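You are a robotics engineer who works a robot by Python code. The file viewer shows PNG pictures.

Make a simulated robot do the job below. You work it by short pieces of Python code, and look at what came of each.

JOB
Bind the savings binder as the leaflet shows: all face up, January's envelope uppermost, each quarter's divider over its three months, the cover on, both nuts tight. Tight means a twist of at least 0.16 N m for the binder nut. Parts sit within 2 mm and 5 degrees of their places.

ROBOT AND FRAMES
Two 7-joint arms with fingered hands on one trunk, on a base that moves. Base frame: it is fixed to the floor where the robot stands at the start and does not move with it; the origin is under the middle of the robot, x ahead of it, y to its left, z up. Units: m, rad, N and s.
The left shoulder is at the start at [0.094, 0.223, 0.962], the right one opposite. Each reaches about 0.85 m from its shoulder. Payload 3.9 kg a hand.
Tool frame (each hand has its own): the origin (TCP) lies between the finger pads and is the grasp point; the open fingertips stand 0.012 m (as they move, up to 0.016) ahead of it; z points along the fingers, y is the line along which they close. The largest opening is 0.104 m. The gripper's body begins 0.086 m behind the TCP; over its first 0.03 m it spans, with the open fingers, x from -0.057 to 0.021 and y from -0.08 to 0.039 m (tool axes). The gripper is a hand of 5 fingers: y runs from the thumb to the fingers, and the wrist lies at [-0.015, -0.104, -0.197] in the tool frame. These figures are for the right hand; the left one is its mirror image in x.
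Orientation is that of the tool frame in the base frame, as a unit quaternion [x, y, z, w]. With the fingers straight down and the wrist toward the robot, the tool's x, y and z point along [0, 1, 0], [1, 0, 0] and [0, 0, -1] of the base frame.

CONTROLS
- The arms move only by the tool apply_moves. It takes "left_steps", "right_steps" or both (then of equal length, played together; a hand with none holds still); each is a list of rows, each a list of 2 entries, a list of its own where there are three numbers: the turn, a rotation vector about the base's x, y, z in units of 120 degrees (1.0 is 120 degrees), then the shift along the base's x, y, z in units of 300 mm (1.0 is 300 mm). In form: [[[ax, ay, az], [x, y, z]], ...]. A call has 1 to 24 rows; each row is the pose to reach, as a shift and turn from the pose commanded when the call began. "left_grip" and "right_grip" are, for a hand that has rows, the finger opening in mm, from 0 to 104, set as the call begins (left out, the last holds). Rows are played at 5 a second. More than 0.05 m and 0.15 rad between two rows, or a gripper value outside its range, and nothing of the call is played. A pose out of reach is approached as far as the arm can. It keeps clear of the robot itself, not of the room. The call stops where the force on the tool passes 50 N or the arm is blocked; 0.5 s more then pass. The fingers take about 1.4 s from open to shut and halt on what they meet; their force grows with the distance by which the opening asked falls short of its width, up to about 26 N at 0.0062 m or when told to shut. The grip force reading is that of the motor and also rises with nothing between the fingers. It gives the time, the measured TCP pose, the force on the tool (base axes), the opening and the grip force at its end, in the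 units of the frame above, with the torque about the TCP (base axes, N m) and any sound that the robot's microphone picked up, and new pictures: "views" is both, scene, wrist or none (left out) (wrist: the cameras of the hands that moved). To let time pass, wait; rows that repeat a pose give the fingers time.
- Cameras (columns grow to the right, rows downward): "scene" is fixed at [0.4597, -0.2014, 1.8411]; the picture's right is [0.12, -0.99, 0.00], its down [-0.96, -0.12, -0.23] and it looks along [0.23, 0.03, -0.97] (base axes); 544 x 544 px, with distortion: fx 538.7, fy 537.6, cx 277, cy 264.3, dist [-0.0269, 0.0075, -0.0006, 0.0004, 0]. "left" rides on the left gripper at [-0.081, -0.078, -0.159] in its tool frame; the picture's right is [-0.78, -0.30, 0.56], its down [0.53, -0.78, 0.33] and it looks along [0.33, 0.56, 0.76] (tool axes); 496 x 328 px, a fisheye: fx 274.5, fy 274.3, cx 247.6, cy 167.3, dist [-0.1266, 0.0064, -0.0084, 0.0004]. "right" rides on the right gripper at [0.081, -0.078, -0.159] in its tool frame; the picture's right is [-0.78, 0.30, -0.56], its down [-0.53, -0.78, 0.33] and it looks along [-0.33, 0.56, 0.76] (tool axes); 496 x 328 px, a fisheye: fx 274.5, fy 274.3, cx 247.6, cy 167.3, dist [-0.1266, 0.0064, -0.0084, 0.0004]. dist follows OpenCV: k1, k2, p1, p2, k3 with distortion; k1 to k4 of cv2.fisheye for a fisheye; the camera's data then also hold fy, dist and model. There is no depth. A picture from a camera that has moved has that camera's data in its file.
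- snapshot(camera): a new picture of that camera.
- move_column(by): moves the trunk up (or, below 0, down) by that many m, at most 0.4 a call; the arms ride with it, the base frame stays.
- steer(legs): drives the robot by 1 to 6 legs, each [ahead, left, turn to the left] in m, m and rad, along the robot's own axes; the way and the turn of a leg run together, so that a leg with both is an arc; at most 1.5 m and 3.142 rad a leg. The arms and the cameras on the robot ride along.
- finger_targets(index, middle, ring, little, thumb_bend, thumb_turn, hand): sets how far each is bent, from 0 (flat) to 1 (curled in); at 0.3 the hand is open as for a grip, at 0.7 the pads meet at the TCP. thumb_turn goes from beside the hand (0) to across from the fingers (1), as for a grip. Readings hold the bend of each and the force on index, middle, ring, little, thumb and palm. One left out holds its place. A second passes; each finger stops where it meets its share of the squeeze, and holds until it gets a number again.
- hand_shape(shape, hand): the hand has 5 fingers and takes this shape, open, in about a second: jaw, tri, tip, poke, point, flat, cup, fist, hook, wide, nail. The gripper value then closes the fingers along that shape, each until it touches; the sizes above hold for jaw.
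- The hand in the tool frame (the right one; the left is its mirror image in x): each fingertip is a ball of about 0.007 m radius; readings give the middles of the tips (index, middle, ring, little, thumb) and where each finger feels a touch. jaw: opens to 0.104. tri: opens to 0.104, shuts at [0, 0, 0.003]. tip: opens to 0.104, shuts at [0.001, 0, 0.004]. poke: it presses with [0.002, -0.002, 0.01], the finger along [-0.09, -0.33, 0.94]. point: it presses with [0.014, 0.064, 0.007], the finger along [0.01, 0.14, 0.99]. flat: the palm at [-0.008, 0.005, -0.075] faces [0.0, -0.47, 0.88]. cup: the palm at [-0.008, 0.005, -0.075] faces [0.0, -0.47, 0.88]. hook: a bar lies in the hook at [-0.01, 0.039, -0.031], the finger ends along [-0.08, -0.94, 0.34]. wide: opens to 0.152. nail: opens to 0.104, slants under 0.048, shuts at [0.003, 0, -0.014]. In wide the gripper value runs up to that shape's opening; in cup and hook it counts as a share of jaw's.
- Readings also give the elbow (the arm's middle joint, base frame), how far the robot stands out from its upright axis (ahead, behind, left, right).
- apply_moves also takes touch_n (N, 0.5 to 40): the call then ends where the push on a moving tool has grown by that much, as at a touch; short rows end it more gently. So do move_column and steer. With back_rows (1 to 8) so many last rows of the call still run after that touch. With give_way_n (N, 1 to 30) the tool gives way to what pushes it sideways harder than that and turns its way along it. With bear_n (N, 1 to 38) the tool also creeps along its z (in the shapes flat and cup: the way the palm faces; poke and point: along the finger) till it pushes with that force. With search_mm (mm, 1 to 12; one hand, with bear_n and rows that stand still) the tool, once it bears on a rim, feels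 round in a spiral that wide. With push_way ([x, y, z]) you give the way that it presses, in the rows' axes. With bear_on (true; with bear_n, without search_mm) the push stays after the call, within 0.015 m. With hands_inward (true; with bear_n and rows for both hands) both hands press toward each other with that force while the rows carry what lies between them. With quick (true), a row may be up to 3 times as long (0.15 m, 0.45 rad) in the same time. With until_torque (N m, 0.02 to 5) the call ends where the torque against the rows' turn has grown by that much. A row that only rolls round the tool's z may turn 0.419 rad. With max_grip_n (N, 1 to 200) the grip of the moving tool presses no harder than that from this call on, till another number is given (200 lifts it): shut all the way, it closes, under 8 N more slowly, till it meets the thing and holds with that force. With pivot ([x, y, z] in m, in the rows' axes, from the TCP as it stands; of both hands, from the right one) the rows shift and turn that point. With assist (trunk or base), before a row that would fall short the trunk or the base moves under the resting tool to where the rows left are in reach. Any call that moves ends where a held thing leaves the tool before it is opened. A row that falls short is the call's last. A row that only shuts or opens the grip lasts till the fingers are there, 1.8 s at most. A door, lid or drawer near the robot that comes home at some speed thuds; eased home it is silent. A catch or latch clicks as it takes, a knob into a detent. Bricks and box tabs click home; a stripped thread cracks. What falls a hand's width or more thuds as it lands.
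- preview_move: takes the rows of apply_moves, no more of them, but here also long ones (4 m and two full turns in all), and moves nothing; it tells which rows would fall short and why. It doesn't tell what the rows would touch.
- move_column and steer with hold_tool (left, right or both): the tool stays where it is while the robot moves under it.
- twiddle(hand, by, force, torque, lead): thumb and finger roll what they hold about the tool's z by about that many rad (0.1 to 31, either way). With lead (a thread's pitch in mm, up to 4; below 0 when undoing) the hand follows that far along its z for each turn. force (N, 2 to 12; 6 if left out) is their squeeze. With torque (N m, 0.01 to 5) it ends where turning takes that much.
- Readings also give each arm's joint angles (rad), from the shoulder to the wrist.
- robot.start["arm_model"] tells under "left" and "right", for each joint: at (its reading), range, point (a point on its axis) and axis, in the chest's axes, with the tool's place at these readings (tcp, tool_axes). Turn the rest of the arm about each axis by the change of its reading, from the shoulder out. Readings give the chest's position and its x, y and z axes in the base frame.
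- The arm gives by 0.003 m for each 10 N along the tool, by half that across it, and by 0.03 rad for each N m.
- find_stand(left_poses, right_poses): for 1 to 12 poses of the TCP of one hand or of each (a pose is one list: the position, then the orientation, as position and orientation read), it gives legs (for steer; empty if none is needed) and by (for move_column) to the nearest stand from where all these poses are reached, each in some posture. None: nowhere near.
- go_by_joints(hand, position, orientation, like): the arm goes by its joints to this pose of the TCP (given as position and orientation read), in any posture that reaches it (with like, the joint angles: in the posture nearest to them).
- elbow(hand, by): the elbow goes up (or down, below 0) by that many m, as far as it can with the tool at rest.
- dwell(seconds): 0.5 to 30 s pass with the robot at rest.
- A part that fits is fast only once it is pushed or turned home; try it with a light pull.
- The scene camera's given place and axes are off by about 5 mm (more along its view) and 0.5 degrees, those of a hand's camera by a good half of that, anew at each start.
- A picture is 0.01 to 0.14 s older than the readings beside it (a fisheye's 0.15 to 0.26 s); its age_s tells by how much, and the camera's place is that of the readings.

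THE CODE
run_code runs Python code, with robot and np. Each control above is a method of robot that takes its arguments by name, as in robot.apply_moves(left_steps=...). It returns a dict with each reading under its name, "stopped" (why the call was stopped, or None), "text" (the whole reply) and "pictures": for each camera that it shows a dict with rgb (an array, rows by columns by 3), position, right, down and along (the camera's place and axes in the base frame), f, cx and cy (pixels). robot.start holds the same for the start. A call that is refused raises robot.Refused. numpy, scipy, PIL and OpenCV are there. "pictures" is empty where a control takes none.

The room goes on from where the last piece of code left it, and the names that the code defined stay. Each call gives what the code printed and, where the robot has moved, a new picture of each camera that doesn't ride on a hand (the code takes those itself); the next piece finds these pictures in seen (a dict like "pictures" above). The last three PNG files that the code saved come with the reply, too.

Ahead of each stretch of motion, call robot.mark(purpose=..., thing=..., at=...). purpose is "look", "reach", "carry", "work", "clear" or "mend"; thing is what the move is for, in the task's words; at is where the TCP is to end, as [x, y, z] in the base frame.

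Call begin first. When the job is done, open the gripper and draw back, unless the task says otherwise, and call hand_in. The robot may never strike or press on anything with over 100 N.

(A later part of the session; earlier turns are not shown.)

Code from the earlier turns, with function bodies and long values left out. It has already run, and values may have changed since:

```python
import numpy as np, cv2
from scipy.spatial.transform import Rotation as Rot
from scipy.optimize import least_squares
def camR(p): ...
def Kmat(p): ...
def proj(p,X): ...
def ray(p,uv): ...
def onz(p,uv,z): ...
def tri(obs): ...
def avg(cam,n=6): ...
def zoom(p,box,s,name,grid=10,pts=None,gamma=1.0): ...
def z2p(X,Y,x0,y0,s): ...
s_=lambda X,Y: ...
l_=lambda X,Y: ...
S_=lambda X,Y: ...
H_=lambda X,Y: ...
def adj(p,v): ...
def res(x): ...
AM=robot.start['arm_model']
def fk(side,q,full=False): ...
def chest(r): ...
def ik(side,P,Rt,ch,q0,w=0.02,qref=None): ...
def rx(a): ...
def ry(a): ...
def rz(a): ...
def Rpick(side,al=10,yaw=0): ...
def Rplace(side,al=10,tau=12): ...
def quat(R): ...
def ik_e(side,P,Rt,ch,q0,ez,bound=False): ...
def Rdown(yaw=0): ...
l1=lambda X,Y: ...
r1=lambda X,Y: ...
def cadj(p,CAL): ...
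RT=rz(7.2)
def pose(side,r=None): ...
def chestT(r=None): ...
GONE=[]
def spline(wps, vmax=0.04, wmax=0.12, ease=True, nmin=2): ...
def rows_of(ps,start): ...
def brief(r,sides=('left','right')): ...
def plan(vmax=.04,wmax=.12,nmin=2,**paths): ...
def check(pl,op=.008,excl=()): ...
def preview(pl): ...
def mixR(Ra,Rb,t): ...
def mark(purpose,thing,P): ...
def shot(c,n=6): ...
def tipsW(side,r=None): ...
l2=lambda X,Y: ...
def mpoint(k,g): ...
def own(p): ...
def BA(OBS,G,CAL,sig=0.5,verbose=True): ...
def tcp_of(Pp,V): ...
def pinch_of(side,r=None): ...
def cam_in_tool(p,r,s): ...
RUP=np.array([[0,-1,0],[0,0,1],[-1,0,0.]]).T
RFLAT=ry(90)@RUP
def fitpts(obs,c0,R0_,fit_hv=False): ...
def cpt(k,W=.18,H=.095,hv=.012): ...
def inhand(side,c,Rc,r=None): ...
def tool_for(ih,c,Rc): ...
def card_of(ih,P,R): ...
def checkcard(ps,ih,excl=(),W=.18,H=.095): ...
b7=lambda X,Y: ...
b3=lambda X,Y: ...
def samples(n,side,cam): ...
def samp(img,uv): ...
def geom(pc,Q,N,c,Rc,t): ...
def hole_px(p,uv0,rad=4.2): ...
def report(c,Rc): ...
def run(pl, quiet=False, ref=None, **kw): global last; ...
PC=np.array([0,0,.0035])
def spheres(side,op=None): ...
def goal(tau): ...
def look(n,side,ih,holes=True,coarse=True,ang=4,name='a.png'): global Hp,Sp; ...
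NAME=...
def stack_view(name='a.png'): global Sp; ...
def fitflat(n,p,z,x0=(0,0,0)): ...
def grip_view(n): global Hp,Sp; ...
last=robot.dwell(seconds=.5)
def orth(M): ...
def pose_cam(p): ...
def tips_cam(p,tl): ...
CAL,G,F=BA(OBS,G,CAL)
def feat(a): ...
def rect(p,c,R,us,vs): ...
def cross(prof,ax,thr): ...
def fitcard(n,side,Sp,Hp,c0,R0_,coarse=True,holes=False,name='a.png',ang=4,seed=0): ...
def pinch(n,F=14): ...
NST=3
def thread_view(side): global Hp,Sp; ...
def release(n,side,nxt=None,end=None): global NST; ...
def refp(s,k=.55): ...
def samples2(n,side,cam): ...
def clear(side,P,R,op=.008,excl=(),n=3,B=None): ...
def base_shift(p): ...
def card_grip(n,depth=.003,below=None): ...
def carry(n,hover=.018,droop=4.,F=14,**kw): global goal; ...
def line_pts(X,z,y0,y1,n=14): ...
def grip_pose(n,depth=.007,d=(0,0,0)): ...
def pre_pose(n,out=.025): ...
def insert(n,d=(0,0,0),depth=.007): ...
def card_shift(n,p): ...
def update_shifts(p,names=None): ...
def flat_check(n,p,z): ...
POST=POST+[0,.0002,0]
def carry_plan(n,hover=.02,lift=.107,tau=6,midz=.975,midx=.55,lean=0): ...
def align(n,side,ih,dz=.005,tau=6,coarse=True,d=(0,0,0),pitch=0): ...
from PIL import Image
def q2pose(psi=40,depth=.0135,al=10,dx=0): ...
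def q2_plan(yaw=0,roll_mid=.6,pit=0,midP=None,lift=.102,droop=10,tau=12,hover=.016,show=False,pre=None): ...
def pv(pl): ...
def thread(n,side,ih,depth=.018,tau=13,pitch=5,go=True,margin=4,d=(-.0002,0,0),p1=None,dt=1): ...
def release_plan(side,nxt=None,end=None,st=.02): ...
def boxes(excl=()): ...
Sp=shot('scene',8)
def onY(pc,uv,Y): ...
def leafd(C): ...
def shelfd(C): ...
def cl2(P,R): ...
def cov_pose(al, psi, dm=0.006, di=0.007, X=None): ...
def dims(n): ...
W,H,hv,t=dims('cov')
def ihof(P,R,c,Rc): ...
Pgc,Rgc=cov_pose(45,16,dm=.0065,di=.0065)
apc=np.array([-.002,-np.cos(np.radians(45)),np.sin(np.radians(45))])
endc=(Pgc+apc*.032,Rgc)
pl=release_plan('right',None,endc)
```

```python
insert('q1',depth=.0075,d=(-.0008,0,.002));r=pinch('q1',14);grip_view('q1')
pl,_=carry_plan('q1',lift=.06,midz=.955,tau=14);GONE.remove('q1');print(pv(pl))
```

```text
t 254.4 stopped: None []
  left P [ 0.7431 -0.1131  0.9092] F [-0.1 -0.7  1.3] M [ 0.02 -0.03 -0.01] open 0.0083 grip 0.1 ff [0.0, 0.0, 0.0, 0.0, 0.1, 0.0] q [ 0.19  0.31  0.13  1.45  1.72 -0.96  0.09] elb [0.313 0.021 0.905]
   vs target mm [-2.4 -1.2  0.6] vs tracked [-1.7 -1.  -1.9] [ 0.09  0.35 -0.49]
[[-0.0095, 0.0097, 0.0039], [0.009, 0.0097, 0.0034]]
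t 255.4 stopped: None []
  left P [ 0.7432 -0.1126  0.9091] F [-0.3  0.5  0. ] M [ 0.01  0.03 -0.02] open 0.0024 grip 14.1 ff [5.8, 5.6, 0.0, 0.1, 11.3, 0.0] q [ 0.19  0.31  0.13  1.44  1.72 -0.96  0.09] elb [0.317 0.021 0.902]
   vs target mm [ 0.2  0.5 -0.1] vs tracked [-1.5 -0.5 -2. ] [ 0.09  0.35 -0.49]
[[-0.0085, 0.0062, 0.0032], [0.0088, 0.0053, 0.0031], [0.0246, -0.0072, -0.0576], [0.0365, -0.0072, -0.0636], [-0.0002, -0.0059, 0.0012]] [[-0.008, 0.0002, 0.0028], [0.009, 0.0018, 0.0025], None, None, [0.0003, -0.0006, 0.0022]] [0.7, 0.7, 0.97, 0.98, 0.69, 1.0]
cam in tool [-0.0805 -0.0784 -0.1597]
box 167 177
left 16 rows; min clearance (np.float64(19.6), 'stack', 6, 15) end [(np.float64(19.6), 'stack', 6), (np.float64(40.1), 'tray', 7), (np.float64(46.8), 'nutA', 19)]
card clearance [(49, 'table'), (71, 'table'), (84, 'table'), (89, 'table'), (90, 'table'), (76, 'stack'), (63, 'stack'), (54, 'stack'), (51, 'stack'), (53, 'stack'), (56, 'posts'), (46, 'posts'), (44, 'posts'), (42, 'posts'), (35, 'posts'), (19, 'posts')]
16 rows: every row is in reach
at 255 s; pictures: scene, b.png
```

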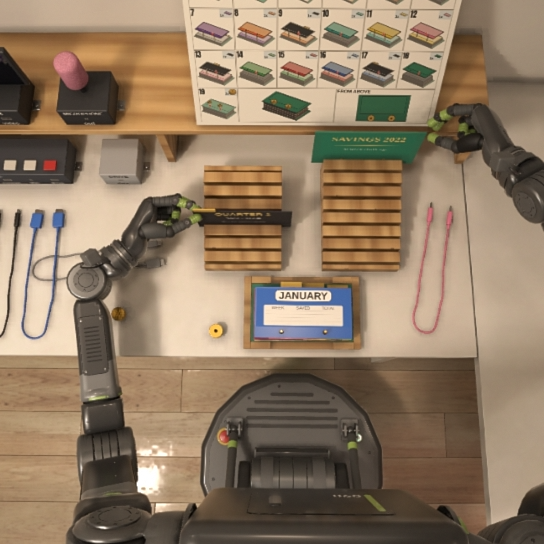

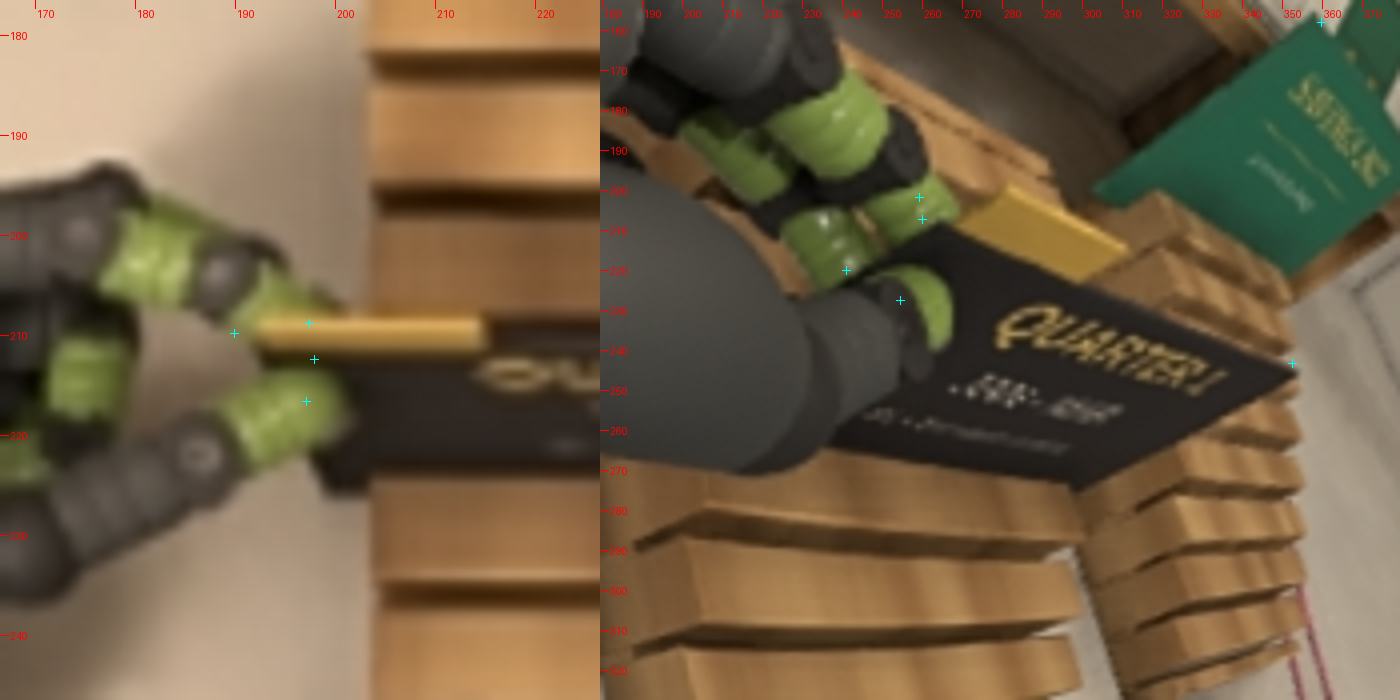

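```python
ih=carry('q1',lift=.06,midz=.955,tau=14,droop=6,hover=.018)
```

```text
left 16 rows; min clearance (np.float64(16.6), 'stack', 6, 15) end [(np.float64(16.6), 'stack', 6), (np.float64(34.7), 'tray', 7), (np.float64(36.5), 'nutA', 19)]
card clearance [(49, 'table'), (71, 'table'), (84, 'table'), (89, 'table'), (90, 'table'), (77, 'stack'), (65, 'stack'), (57, 'stack'), (55, 'stack'), (56, 'stack'), (59, 'stack'), (51, 'posts'), (48, 'posts'), (45, 'posts'), (38, 'posts'), (21, 'posts')]
t 259.2 stopped: None []
  left P [ 0.6026 -0.2218  0.8987] F [ 0.4 -0.5  0.3] M [ 0.04 -0.01 -0.01] open 0.0004 grip 13.7 ff [5.2, 5.9, 0.1, 0.0, 10.9, 0.0] q [ 0.15  0.54 -0.24  1.94  1.35 -1.36  1.85] elb [0.3   0.083 0.927]
   vs target mm [ 1.4  0.8 -1.2] vs tracked [-0.1  0.3 -3.1] [-0.42  0.14 -0.52]
[[-0.0085, 0.0062, 0.0032], [0.0079, 0.0058, 0.0025]]
fit ['scene 58/61 med 0.22', '[0.78, 0.17, -0.18, -0.07, None, None, None, None]', 'left 40/40 med 0.33'] pinch in card mm [-84.7  67.   -1.5]
holes - post tips (mm): L [ 1.9  2.1 15.7] R [ 1.7  2.1 12.5] rot vs flat [  2.2 -16.   -0.5]
in-hand change mm [0.  3.2 0.3] deg [-2.3  0.5  1.7]
at 259 s; pictures: scene, a.png
```

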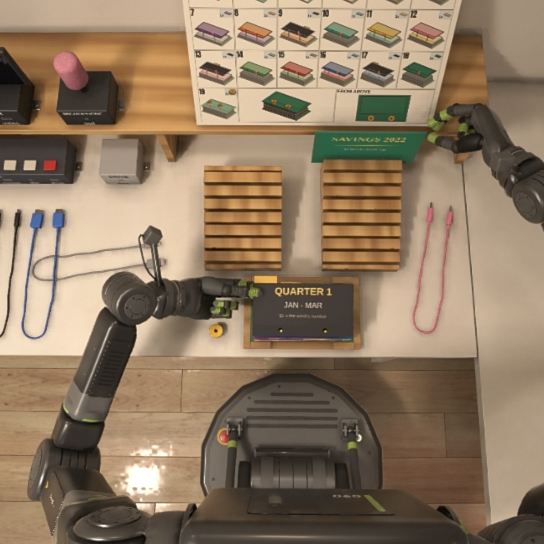

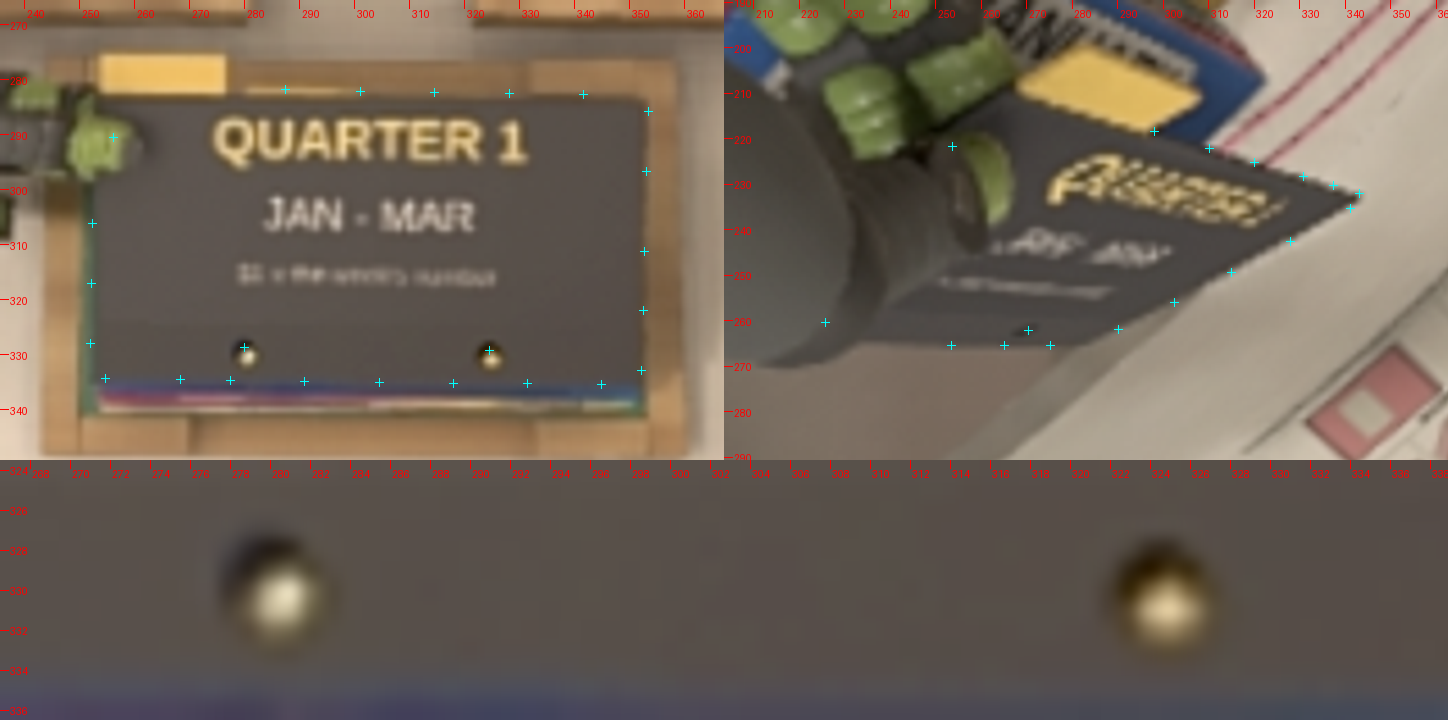

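```python
for tau,p_,dz in ((13,2,.006),(14,3,.007),(17,6,-.008),(18,6,-.009)):
    print(tau,p_,dz,clear('left',*tool_for(ih,POST+[0,0,dz],rx(p_)@goal(tau)),n=2))
ih=align('q1','left',ih,tau=14.5,dz=.0075,pitch=2.5,d=(.0006,0,0))
```

```text
13 2 0.006 [(np.float64(3.6), 'stack', 6), (np.float64(21.3), 'tray', 7)]
14 3 0.007 [(np.float64(7.3), 'stack', 6), (np.float64(25.5), 'tray', 7)]
17 6 -0.008 [(np.float64(0.7), 'stack', 6), (np.float64(20.3), 'tray', 7)]
18 6 -0.009 [(np.float64(0.8), 'stack', 6), (np.float64(20.5), 'tray', 7)]
left 2 rows; min clearance (np.float64(7.5), 'stack', 6, 1) end [(np.float64(7.5), 'stack', 6), (np.float64(25.6), 'tray', 7), (np.float64(28.7), 'nutA', 19)]
t 260.1 stopped: None []
  left P [ 0.6019 -0.2246  0.8913] F [-0.2  0.1  0.3] M [0.04 0.02 0.01] open 0.0004 grip 13.9 ff [5.1, 5.9, 0.1, 0.0, 10.9, 0.1] q [ 0.15  0.54 -0.25  1.93  1.34 -1.36  1.86] elb [0.298 0.079 0.925]
   vs target mm [ 0.5 -1.   0.6] vs tracked [-0.  -0.8 -2. ] [-0.43 -0.14 -0.32]
[[-0.0085, 0.0062, 0.0032], [0.0079, 0.0058, 0.0025]]
fit ['scene 56/61 med 0.19', '[0.11, 0.38, -0.18, -0.07, None, None, None, None]', 'left 40/40 med 0.32'] pinch in card mm [-85.   67.7  -1.7]
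holes - post tips (mm): L [ 1.  -1.1  6.8] R [ 1.9 -1.   3.3] rot vs flat [  2.6 -14.7   0.3]
in-hand change mm [ 0.6  2.6 -0. ] deg [-0.1 -0.4 -0.1]
at 260 s; pictures: scene, a.png
```

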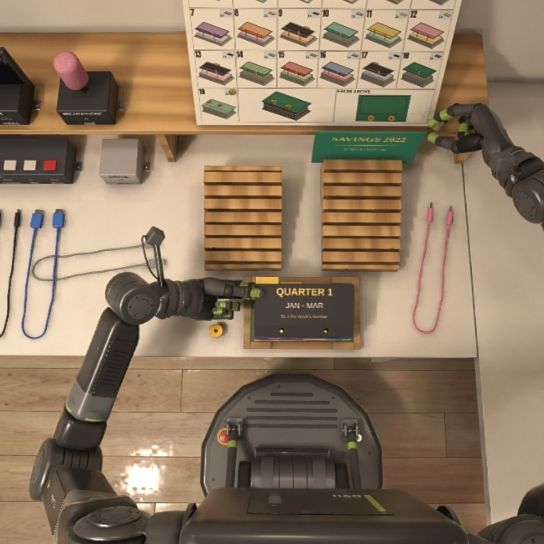

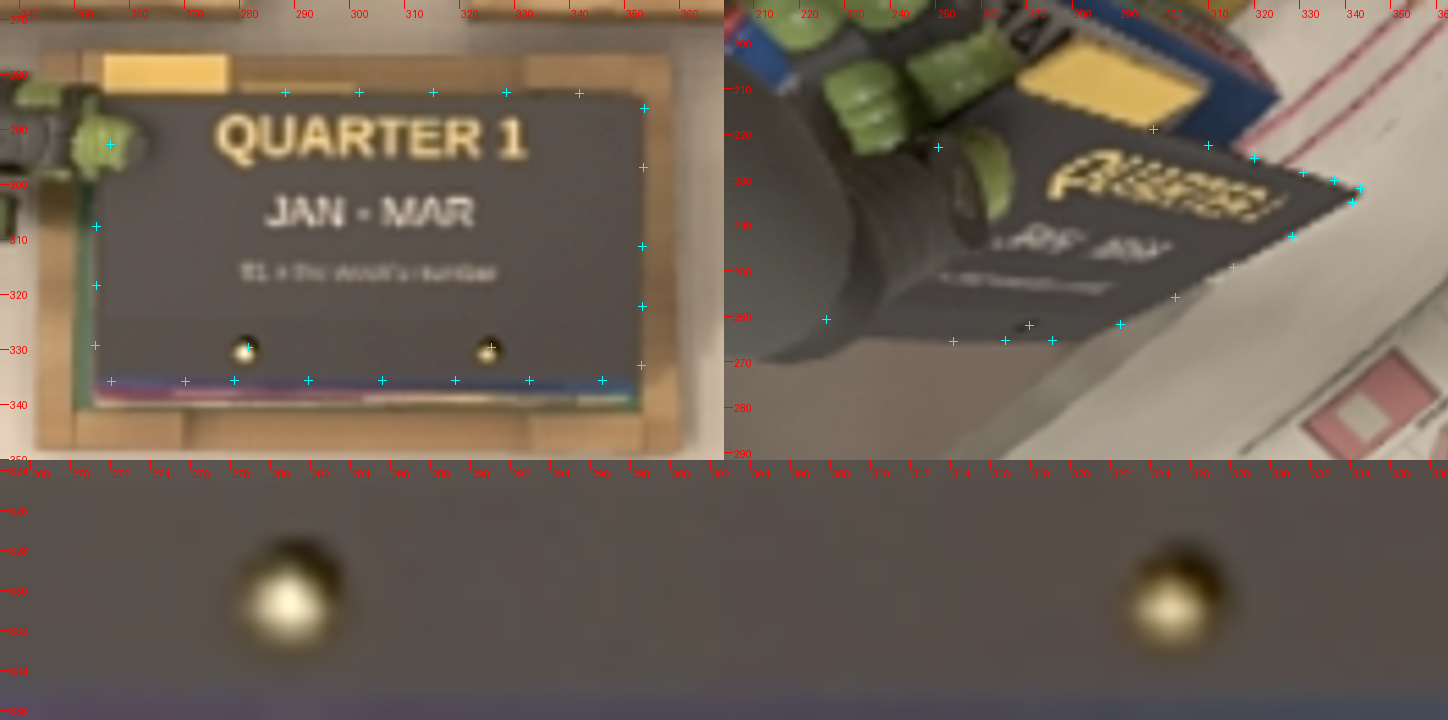

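```python
thread('q1','left',ih,depth=.009,tau=18.5,pitch=6.5,margin=1.5,p1=4.2,dt=2,d=(.0004,-.0002,0))
ih2=look('q1','left',ih,coarse=True,ang=5,name='b.png')
```

```text
left 4 rows; min clearance (np.float64(4.5), 'stack', 6, 2) end [(np.float64(4.5), 'stack', 6), (np.float64(24.6), 'tray', 7), (np.float64(30.0), 'nutA', 19)]
depth 0.009 [[0.4, -0.2, 4.6], [0.4, -0.2, -0.6], [0.4, -0.2, -5.6], [0.4, -0.2, -9.0]]
t 261.4 stopped: None []
  left P [ 0.6006 -0.2245  0.8883] F [-0.2  0.6  0.4] M [0.01 0.02 0.02] open 0.0004 grip 13.9 ff [5.4, 5.6, 0.0, 0.0, 10.9, 0.0] q [ 0.15  0.55 -0.28  1.97  1.26 -1.36  1.86] elb [0.3   0.084 0.927]
   vs target mm [0.1 2.  1. ] vs tracked [ 0.   1.2 -1. ] [-0.29  0.29  0.05]
[[-0.0085, 0.0062, 0.0032], [0.0079, 0.0058, 0.0025]]
fit ['scene 61/61 med 0.13', '[0.05, 0.06, 0.04, 0.01, None, None, None, None]', 'left 40/40 med 0.15'] pinch in card mm [-85.   67.6  -1.3]
holes - post tips (mm): L [-0.8 -0.8 -0.1] R [-1.1 -0.6 -6.4] rot vs flat [  4.4 -17.5  -0.9]
in-hand change mm [ 0.3 -5.   1.6] deg [ 2.2 -0.1 -0.4]
at 261 s; pictures: scene, a.png, b.png
```

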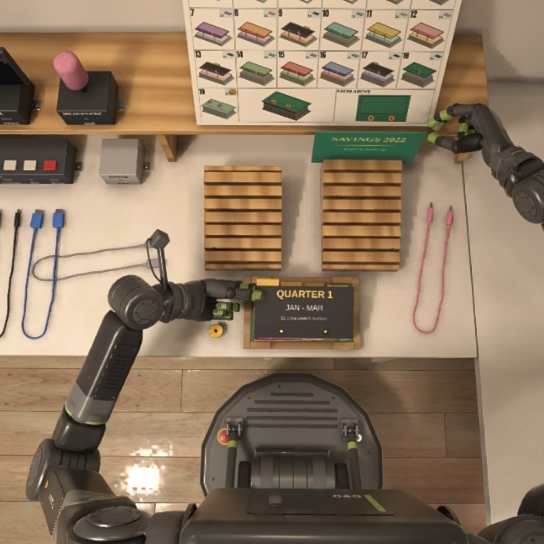

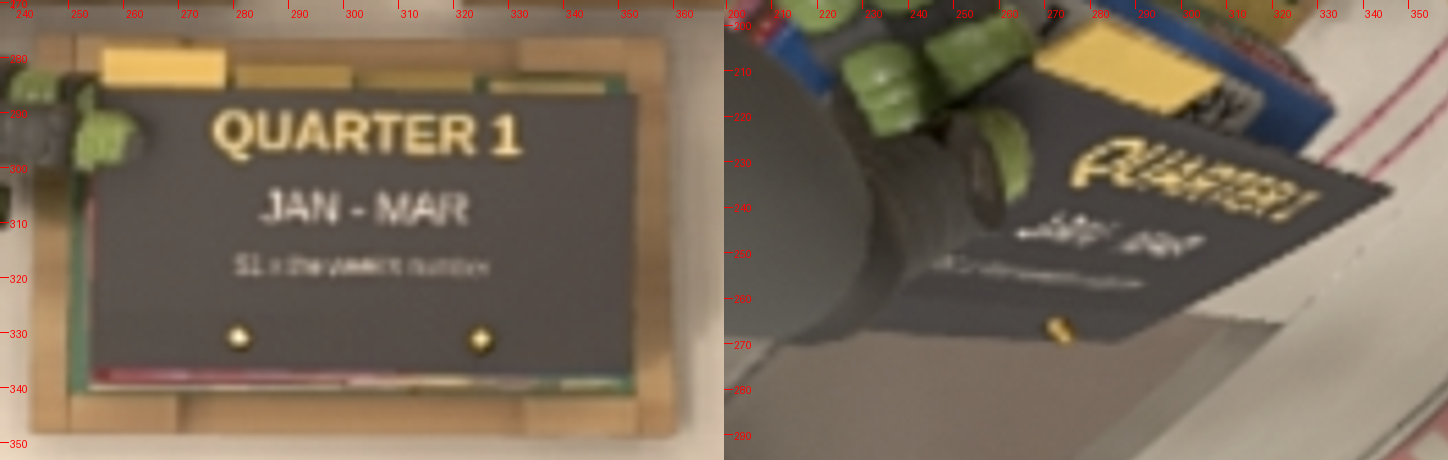

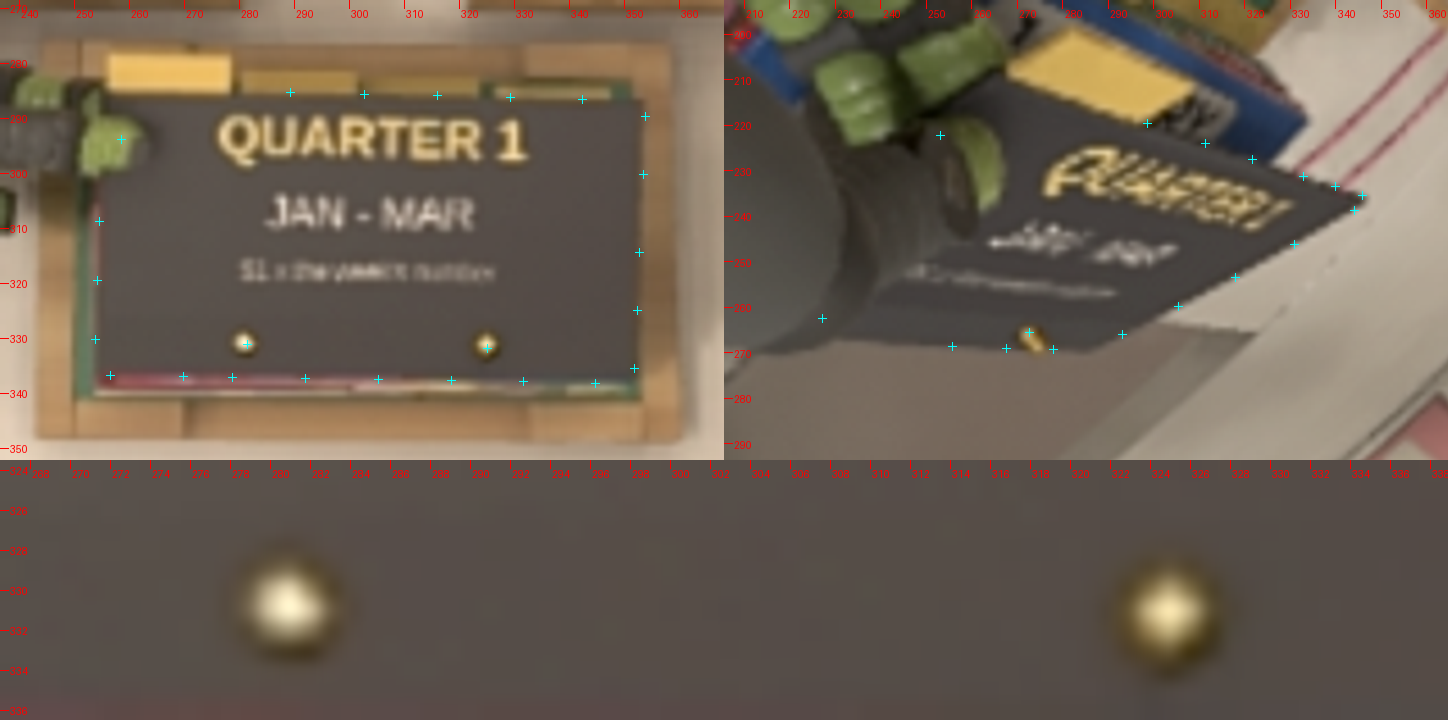

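```python
P,R=pose('left');print(clear('left',P+[.0008,.0003,-.0042],R,n=2))
r=run({'left':[(P+[.0006,.0002,-.002],R),(P+[.0008,.0003,-.0042],R)]})
ih3=look('q1','left',ih2,coarse=True,ang=4)
```

```text
[(np.float64(2.0), 'stack', 6), (np.float64(21.7), 'tray', 7)]
t 262.1 stopped: None []
  left P [ 0.6    -0.2241  0.8844] F [ 0.9  0.2 -0.2] M [-0.01  0.02  0.  ] open 0.0004 grip 13.5 ff [5.5, 5.6, 0.0, 0.1, 11.0, 0.0] q [ 0.15  0.55 -0.28  1.96  1.25 -1.35  1.85] elb [0.298 0.08  0.928]
   vs target mm [-1.3  0.2  0.3] vs tracked [-1.3  1.3 -0.7] [-0.29  0.37  0.13]
fit ['scene 61/61 med 0.14', '[0.0, 0.05, -0.01, -0.04, None, None, None, None]', 'left 40/40 med 0.19'] pinch in card mm [-84.6  67.1  -1.4]
holes - post tips (mm): L [-0.4 -0.9 -3.9] R [-0.9 -0.7 -8.7] rot vs flat [  3.4 -17.2  -0.9]
in-hand change mm [-1.  -0.5  0.4] deg [ 1.  -0.1 -0.1]
at 262 s; pictures: scene, a.png
```

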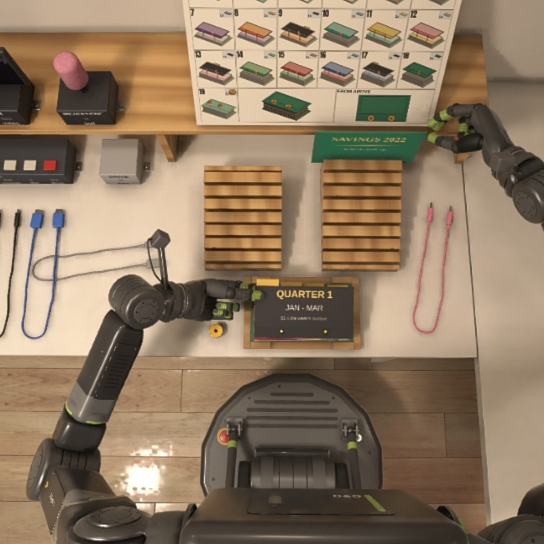

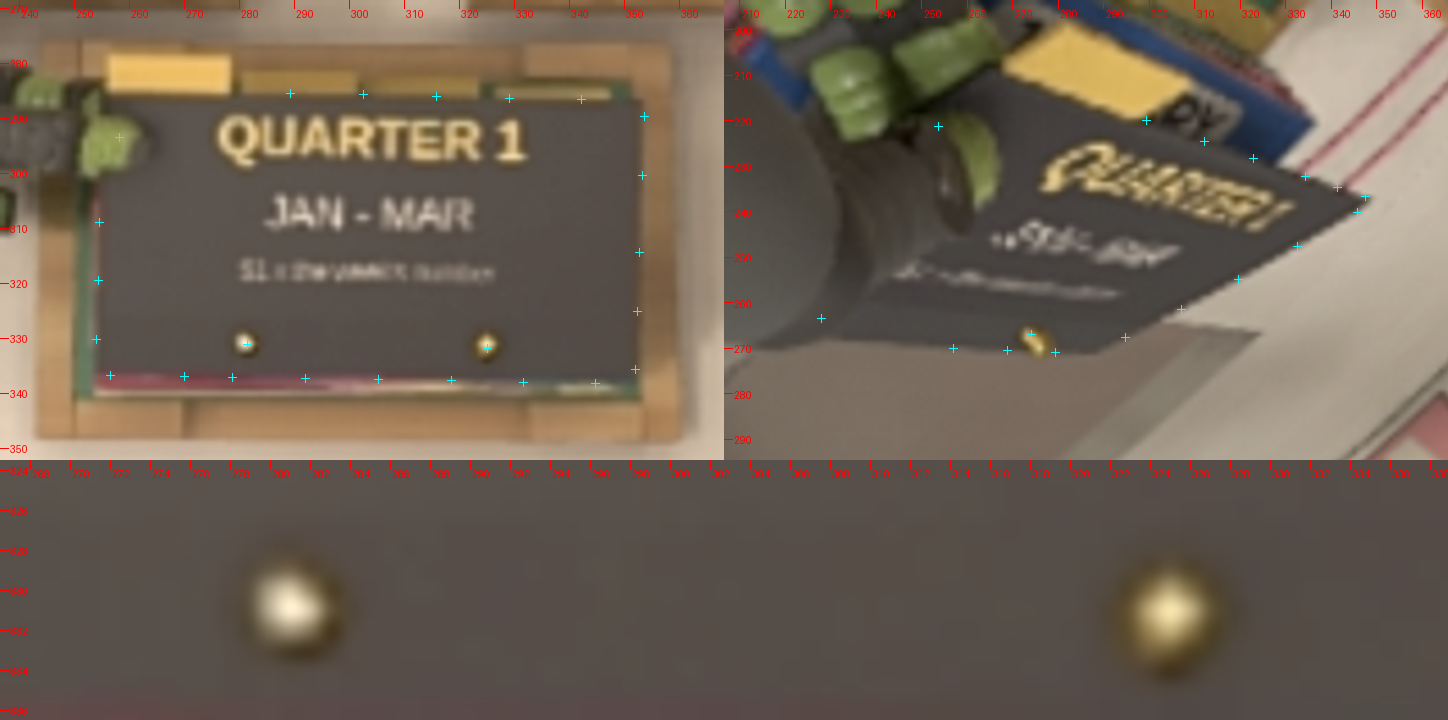

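```python
Sp=shot('scene',10);pc=cadj(Sp,CAL)
i1=zoom(Sp,(200,315,232,347),18,None,grid=5);i2=zoom(Sp,(103,298,135,330),18,None,grid=5)
Image.fromarray(np.hstack([np.array(i1),np.array(i2)])).save('a.png')
for nm,uv in (('A',(215.3,330.3)),('B',(118,313.5))): print(nm,(RT.T@np.ravel(onz(pc,uv,.816))).round(4))
def nut_path(end):
    P,R=pose('left');Pt,Rt=end
    pl=plan(vmax=.03,wmax=.13,left=[(P+[0,.02,0],R),(P+[0,.055,.012],mixR(R,Rt,.08)),(np.array([.572,-.135,.915]),mixR(R,Rt,.55)),(Pt,Rt)])
    pl['left']=[(P,R),(P+[0,.001,0],R),(P+[0,.007,0],R)]+pl['left'];return pl
for yaw in (0,-20,-40):
    pl=nut_path((np.array([.542,-.143,.885]),Rdown(yaw)));check(pl);print(yaw,pv(pl))
    for Pq in ([.542,-.143,.82],[.535,-.349,.875],[.535,-.269,.875],[.573,.045,.82]):
        q,e,pts=ik('left',np.array(Pq),Rdown(yaw),chestT(),last['left_joint angles']);print('    ',Pq,q.round(2),round(e,3),pts[3].round(2))
print(np.round(AM['left']['range'],2).tolist())
```

```text
A [ 0.5409 -0.1439  0.816 ]
B [0.572  0.0445 0.816 ]
left 19 rows; min clearance (np.float64(2.3), 'stack', 6, 0) end [(np.float64(57.0), 'nutA', 0), (np.float64(67.2), 'stack', 0), (np.float64(69.0), 'table', 0)]
0 19 rows: every row is in reach
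     [0.542, -0.143, 0.82] [ 0.24  0.8  -0.91  2.37  0.08 -1.5   1.12] 0.0 [0.31 0.14 0.97]
     [0.535, -0.349, 0.875] [ 0.82  0.16 -1.43  2.12  0.19 -1.98  1.51] 0.001 [ 0.48 -0.05  0.98]
     [0.535, -0.269, 0.875] [ 0.69  0.41 -1.3   2.32  0.14 -1.94  1.37] 0.001 [0.44 0.03 0.96]
     [0.573, 0.045, 0.82] [-0.16  1.36 -0.4   2.19  0.45 -0.82  1.05] 0.0 [0.25 0.24 1.12]
left 21 rows; min clearance (np.float64(2.3), 'stack', 6, 0) end [(np.float64(57.0), 'nutA', 0), (np.float64(64.4), 'stack', 0), (np.float64(69.0), 'table', 0)]
-20 21 rows: every row is in reach
     [0.542, -0.143, 0.82] [ 0.2   0.91 -0.81  2.35  0.29 -1.21  0.79] 0.0 [0.3  0.17 1.  ]
     [0.535, -0.349, 0.875] [ 0.76  0.27 -1.35  2.19  0.22 -1.75  1.16] 0.0 [ 0.46 -0.01  0.97]
     [0.535, -0.269, 0.875] [ 0.61  0.51 -1.18  2.36  0.23 -1.68  1.01] 0.0 [0.41 0.06 0.96]
     [0.573, 0.045, 0.82] [-0.08  1.47 -0.51  2.09  0.76 -0.52  0.58] 0.001 [0.26 0.24 1.16]
left 23 rows; min clearance (np.float64(2.3), 'stack', 6, 0) end [(np.float64(57.0), 'nutA', 0), (np.float64(62.9), 'stack', 0), (np.float64(69.0), 'table', 0)]
-40 23 rows: every row is in reach
     [0.542, -0.143, 0.82] [ 0.23  0.99 -0.78  2.29  0.6  -1.    0.37] 0.0 [0.3  0.18 1.02]
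     [0.535, -0.349, 0.875] [ 0.73  0.36 -1.26  2.2   0.38 -1.52  0.79] 0.0 [0.45 0.01 0.97]
     [0.535, -0.269, 0.875] [ 0.59  0.6  -1.08  2.35  0.45 -1.44  0.65] 0.0 [0.4  0.09 0.97]
     [0.573, 0.045, 0.82] [-0.3   1.09  0.04  1.98  1.3  -0.88 -0.46] 0.001 [0.21 0.21 1.05]
[[-1.15, 2.97], [-0.4, 2.57], [-2.57, 2.57], [0.03, 2.51], [-2.86, 2.86], [-2.01, 2.01], [-3.0, 3.0]]
at 262 s; pictures: scene, a.png
```

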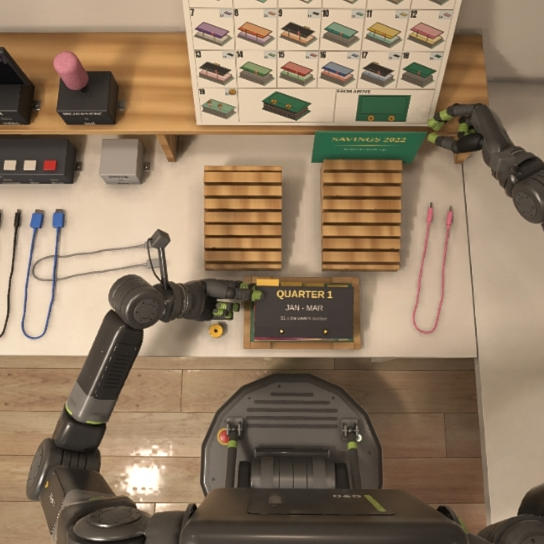

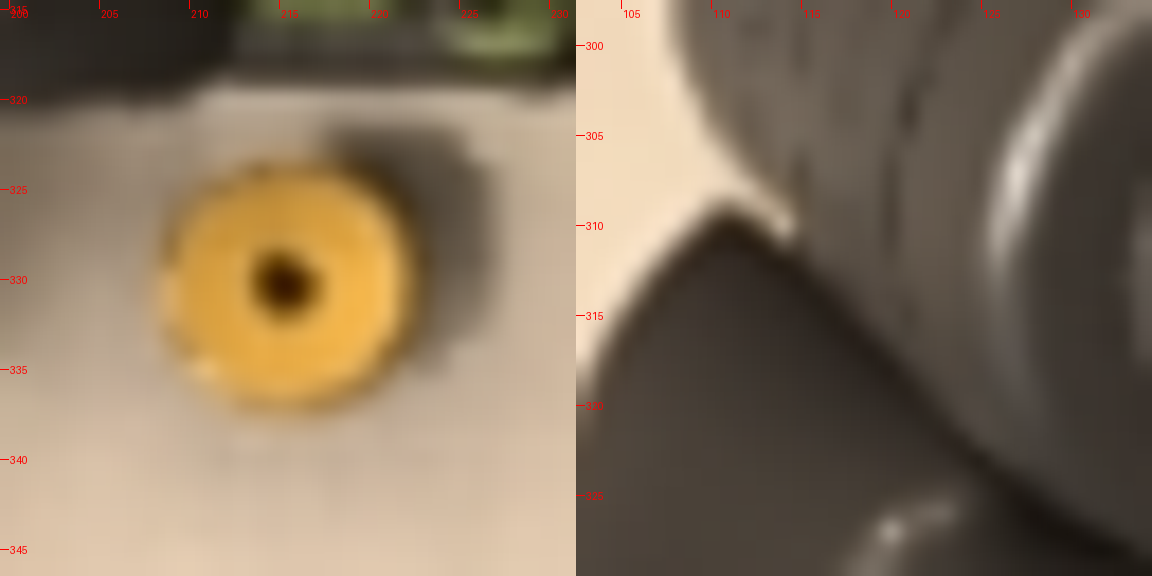

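```python
NA=np.array([.5409,-.1439]);NB=np.array([.572,.0445])
pl=nut_path((np.r_[NA,.875],Rdown(-25)));check(pl);t=pv(pl);print(t)
if 'every' in t:
    mark('clear',NAME['q1'],pl['left'][-1][0])
    r=run(pl,left_grip=7);NST+=1;stack_view()
    Lp=shot('left',8);zoom(Lp,(0,0,496,328),2.6,'b.png',grid=20)
```

```text
left 21 rows; min clearance (np.float64(2.3), 'stack', 6, 0) end [(np.float64(47.0), 'nutA', 5), (np.float64(58.8), 'stack', 0), (np.float64(59.0), 'table', 0)]
21 rows: every row is in reach
t 267.5 stopped: None []
  left P [ 0.5407 -0.1461  0.8743] F [-0.4 -0.3 -0.2] M [ 0.01 -0.02  0.03] open 0.0078 grip 0.1 ff [0.0, 0.0, 0.0, 0.0, 0.0, 0.0] q [ 0.25  0.91 -0.68  2.46  0.49 -1.33  0.65] elb [0.307 0.166 1.003]
   vs target mm [-0.2 -2.2 -0.7] vs tracked [-1.5 -0.9 -1.4] [ 0.21  0.33 -0.07]
at 267 s; pictures: scene, a.png, b.png
```

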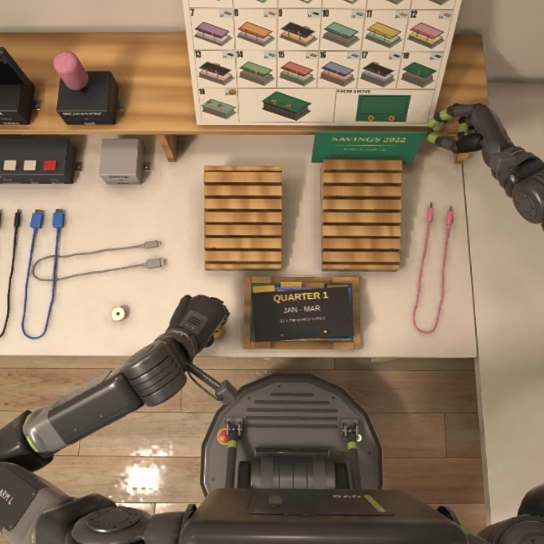

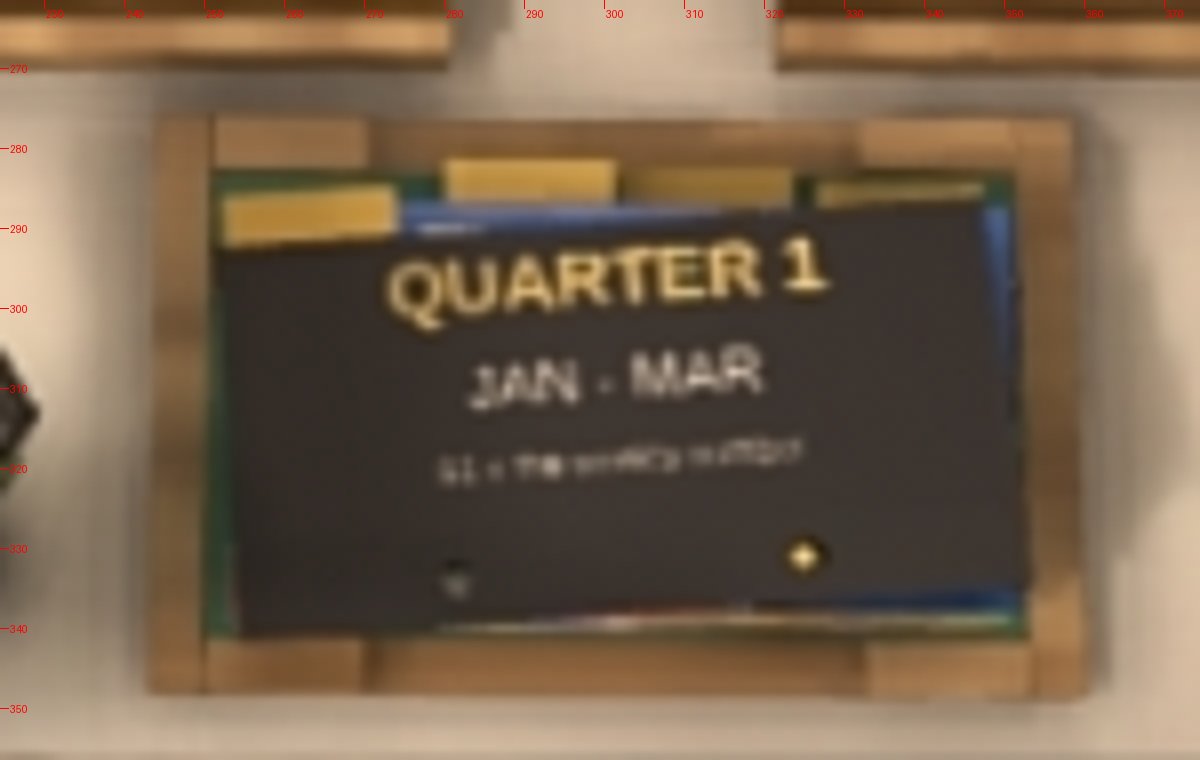

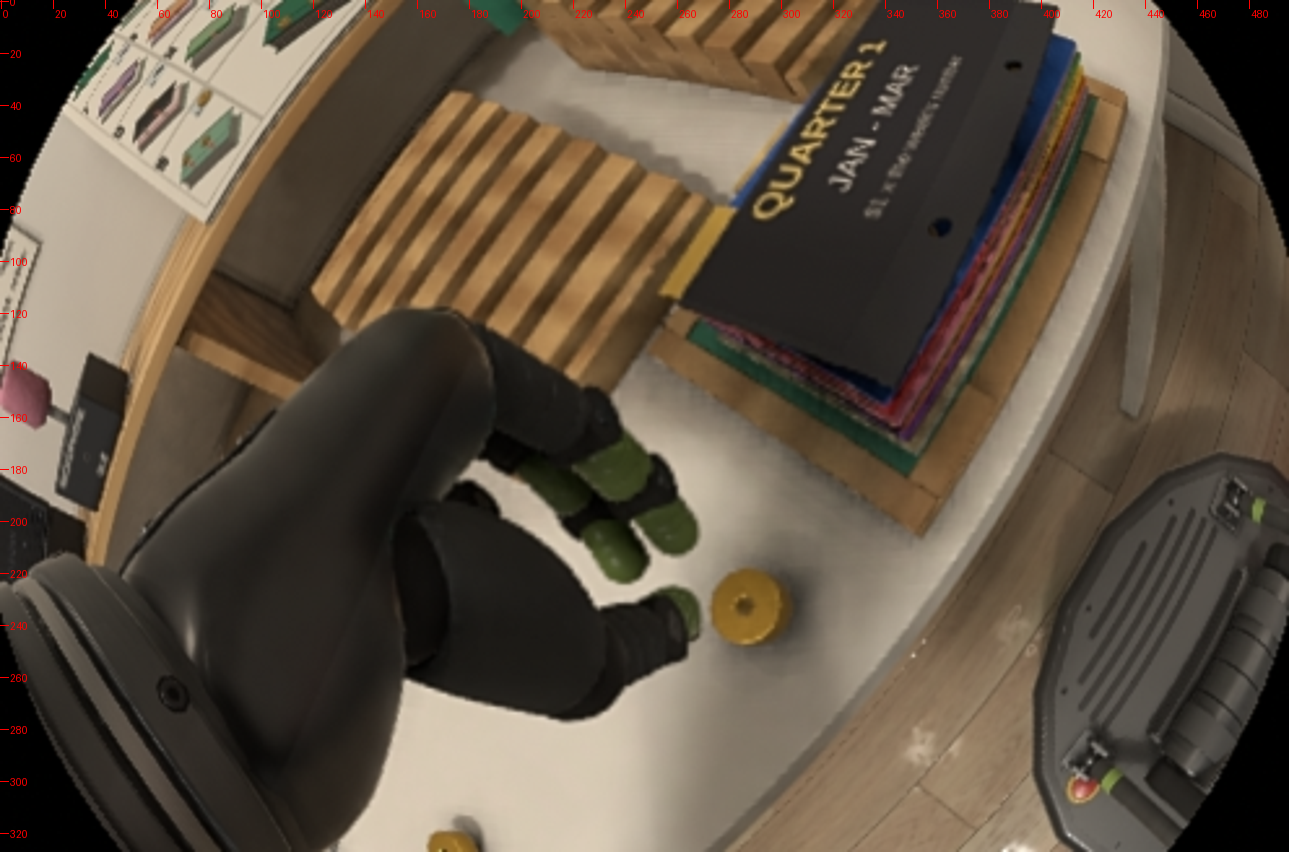

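```python
Lp=shot('left',12);Sp=shot('scene',12)
tp=np.array([POST+[0,.04,0],POST-[0,.04,0]])
i1=zoom(Lp,(330,5,430,105),8,None,pts=proj(cadj(Lp,CAL),tp@RT.T),gamma=.55)
i2=zoom(Sp,(270,320,335,345),12,None,pts=proj(cadj(Sp,CAL),tp@RT.T),gamma=.55,grid=5)
im=Image.new('RGB',(1580,800));im.paste(i1,(0,0));im.paste(i2,(800,0));im.paste(zoom(Lp,(245,90,375,170),6,None,gamma=.55),(800,310));im.save('a.png')
```

```text
at 267 s; pictures: a.png
```

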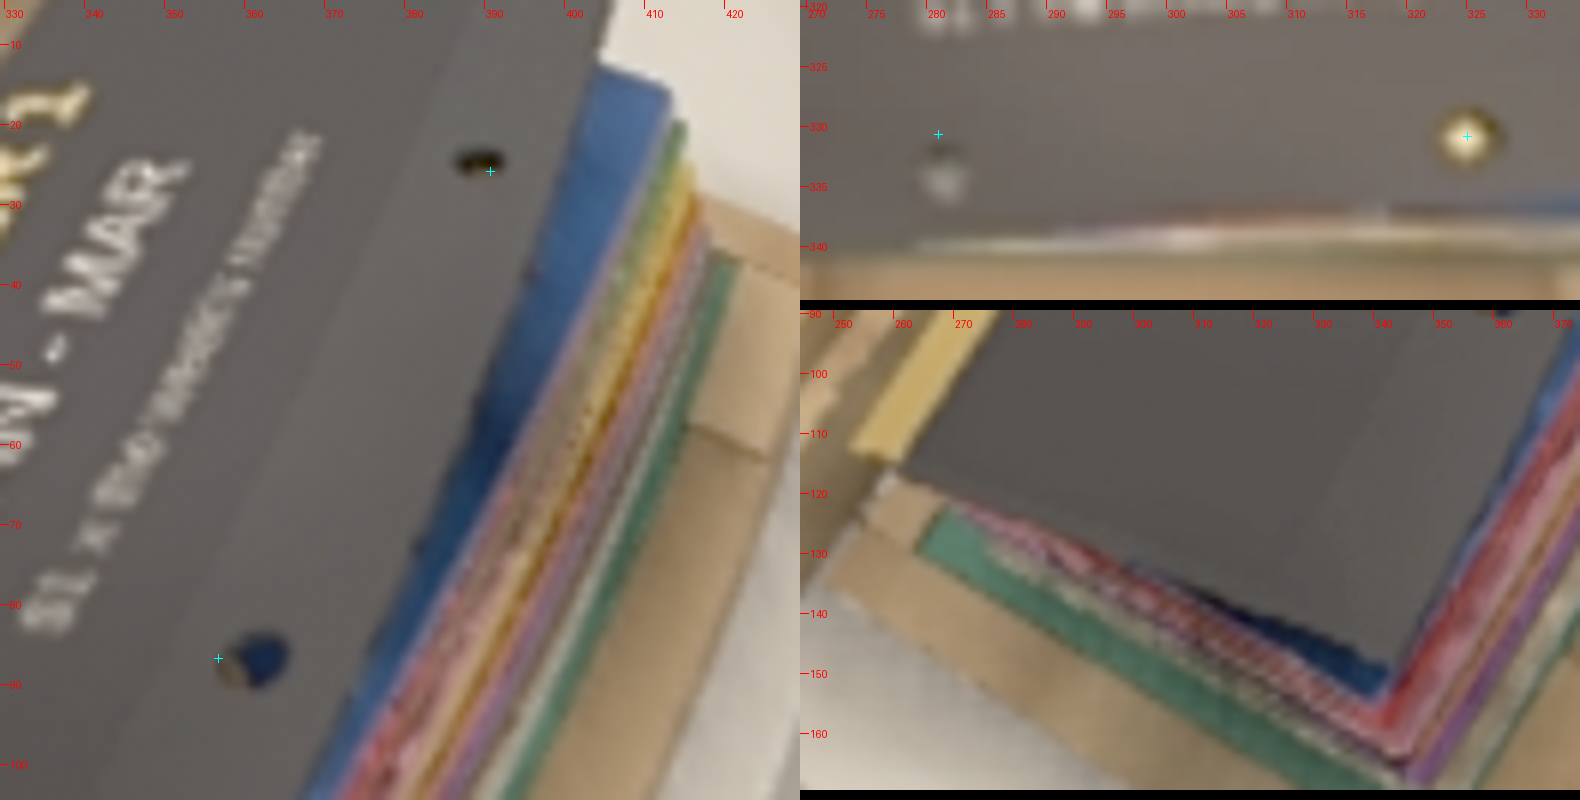

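```python
ps,plc=cadj(Sp,CAL),cadj(Lp,CAL)
F_={'hl':((281.5,334.5),(361.3,86.8)),'hr':((325.3,330.7),(389.3,24.6)),'bl':((254.3,341.),(342.5,148.5)),'tl':((251.7,292.5),(260.5,116.5)),'tr':((347.3,286.3),None)}
def fitf(F_,cams,W=.18,H=.095,hv=.011,x0=None):
    def un(x): return POST+x[:3],Rot.from_rotvec(x[3:]).as_matrix()@RFLAT
    def f(x):
        c,R=un(x);e=[]
        for k,o in F_.items():
            X=(c+R@cpt(k,W,H,hv))[None]@RT.T
            for pc,uv,w in zip(cams,o,(1/.35,1/.8)):
                if uv is not None:e+=list(w*(proj(pc,X)[0]-uv))
        return np.array(e)
    s=least_squares(f,np.zeros(6) if x0 is None else x0);print('res',s.fun.round(1));return un(s.x)
cq,Rq_=fitf(F_,(ps,plc));report(cq,Rq_)
for k in ('tl','tr','bl','br'):print(k,(cq+Rq_@cpt(k,.18,.095,.011)).round(4))
for k in ('hl','hr','bl','tl'): print(k,tri([(ps,F_[k][0]),(plc,F_[k][1])]))
```

```text
res [-0.7 -2.7  0.9 -0.4  0.1  0.3  1.3 -0.6 -1.1  0.4  1.5 -0.5 -0.7 -1.1  0.4  0.4 -0.2  0.2]
holes - post tips (mm): L [-5.5 -0.4  3.2] R [-0.1 -0.2  2.3] rot vs flat [ 0.3 11.   4. ]
tl [ 0.6084 -0.2134  0.8537]
tr [ 0.6206 -0.3929  0.8516]
bl [ 0.5153 -0.2199  0.8719]
br [ 0.5276 -0.3995  0.8698]
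hl (array([ 0.55811178, -0.20043702,  0.87001687]), [array([-0.4, -0.5]), array([ 1.3, -0.3])])
hr (array([ 0.57527051, -0.27879962,  0.86738785]), [array([-0.1, -0.3]), array([0.5, 0. ])])
bl (array([ 0.53964197, -0.15365961,  0.87066695]), [array([-0.3, -0.2]), array([ 0.9, -0.4])])
tl (array([ 0.62958671, -0.13574669,  0.85481431]), [array([-0.2, -0.1]), array([ 0.3, -0.2])])
at 267 s; pictures: none, as the robot has not moved
```

```python
def two_tip_pose(ti,tt,Ti,Tt):
    # tool-frame index and thumb tips -> table-frame targets, fingers down
    a=np.array(ti)-np.array(tt);b=Ti-Tt
    def f(x):
        R=Rot.from_rotvec(x[3:]).as_matrix()@Rdown(-62)
        return np.r_[(x[:3]+R@ti-Ti)*1000,(x[:3]+R@tt-Tt)*300,R[2,0]*100]
    s=least_squares(f,np.r_[(Ti+Tt)/2,0,0,0]);x=s.x;print('fit mm',s.fun.round(1))
    return x[:3],Rot.from_rotvec(x[3:]).as_matrix()@Rdown(-62)
Ti=cq+Rq_@[.045,.015,0]+[0,0,.007-.0055];Tt=cq+Rq_@[-.058,-.0215,0];Tt[2]=.8712
print(Ti,Tt,np.linalg.norm(Ti-Tt))
Pm,Rm=two_tip_pose([-.0088,.0545,.0035],[0,-.0545,.002],Ti,Tt);print(Pm,Rm.round(2))
P,R=pose('left')
pl=plan(vmax=.025,wmax=.11,left=[(P+[0,-.015,.02],mixR(R,Rm,.15)),(np.array([.536,-.235,.908]),mixR(R,Rm,.65)),(Pm+[0,0,.02],Rm)])
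t=pv(pl);print(t,[p[0].round(3).tolist() for p in pl['left']])
if 'every' in t:
    mark('mend',NAME['q1'],Pm)
    r=run(pl,left_grip=95);print(r['left_fingertips'],(tipsW('left')@RT).round(4))
    Lp2=shot('left',6);zoom(Lp2,(150,100,450,328),4.5,'a.png',grid=20,gamma=.7,pts=proj(cadj(Lp2,CAL),np.r_[tipsW('left')[[0,1,4]],tp@RT.T]))
```

```text
[ 0.55001742 -0.35281564  0.86683608] [ 0.50724875 -0.25258829  0.8712    ] 0.10905835493549162
fit mm [ 0.  -0.  -0.  -0.   0.1  0.   0. ]
[ 0.53251141 -0.30060141  0.8717722 ] [[ 0.89  0.47 -0.01]
 [ 0.47 -0.88  0.02]
 [ 0.   -0.03 -1.  ]]
7 rows: every row is in reach [[0.541, -0.157, 0.891], [0.54, -0.176, 0.9], [0.538, -0.203, 0.906], [0.536, -0.233, 0.908], [0.535, -0.259, 0.906], [0.533, -0.282, 0.899], [0.533, -0.301, 0.892]]
t 269.5 stopped: None []
  left P [ 0.5338 -0.2999  0.8902] F [-0.3 -0.3  0.3] M [ 0.02 -0.02 -0.01] open 0.0955 grip 0.0 ff [0.0, 0.0, 0.0, 0.0, 0.0, 0.1] q [ 0.61  0.5  -0.97  2.26  0.74 -1.44  0.22] elb [0.418 0.058 0.964]
   vs target mm [ 1.3  0.7 -1.6] vs tracked [-0.2 -0.2 -3. ] [0.6  0.41 0.17]
[[-0.0098, 0.055, 0.0046], [0.0091, 0.0542, 0.004], [0.0253, -0.0068, -0.0547], [0.0371, -0.0083, -0.0619], [0.0004, -0.0554, 0.0025]] [[ 0.5509 -0.3529  0.8839]
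 [ 0.5672 -0.3433  0.8844]
 [ 0.5539 -0.2835  0.945 ]
 [ 0.5638 -0.2768  0.9522]
 [ 0.5082 -0.2507  0.8895]]
at 269 s; pictures: scene, a.png
```

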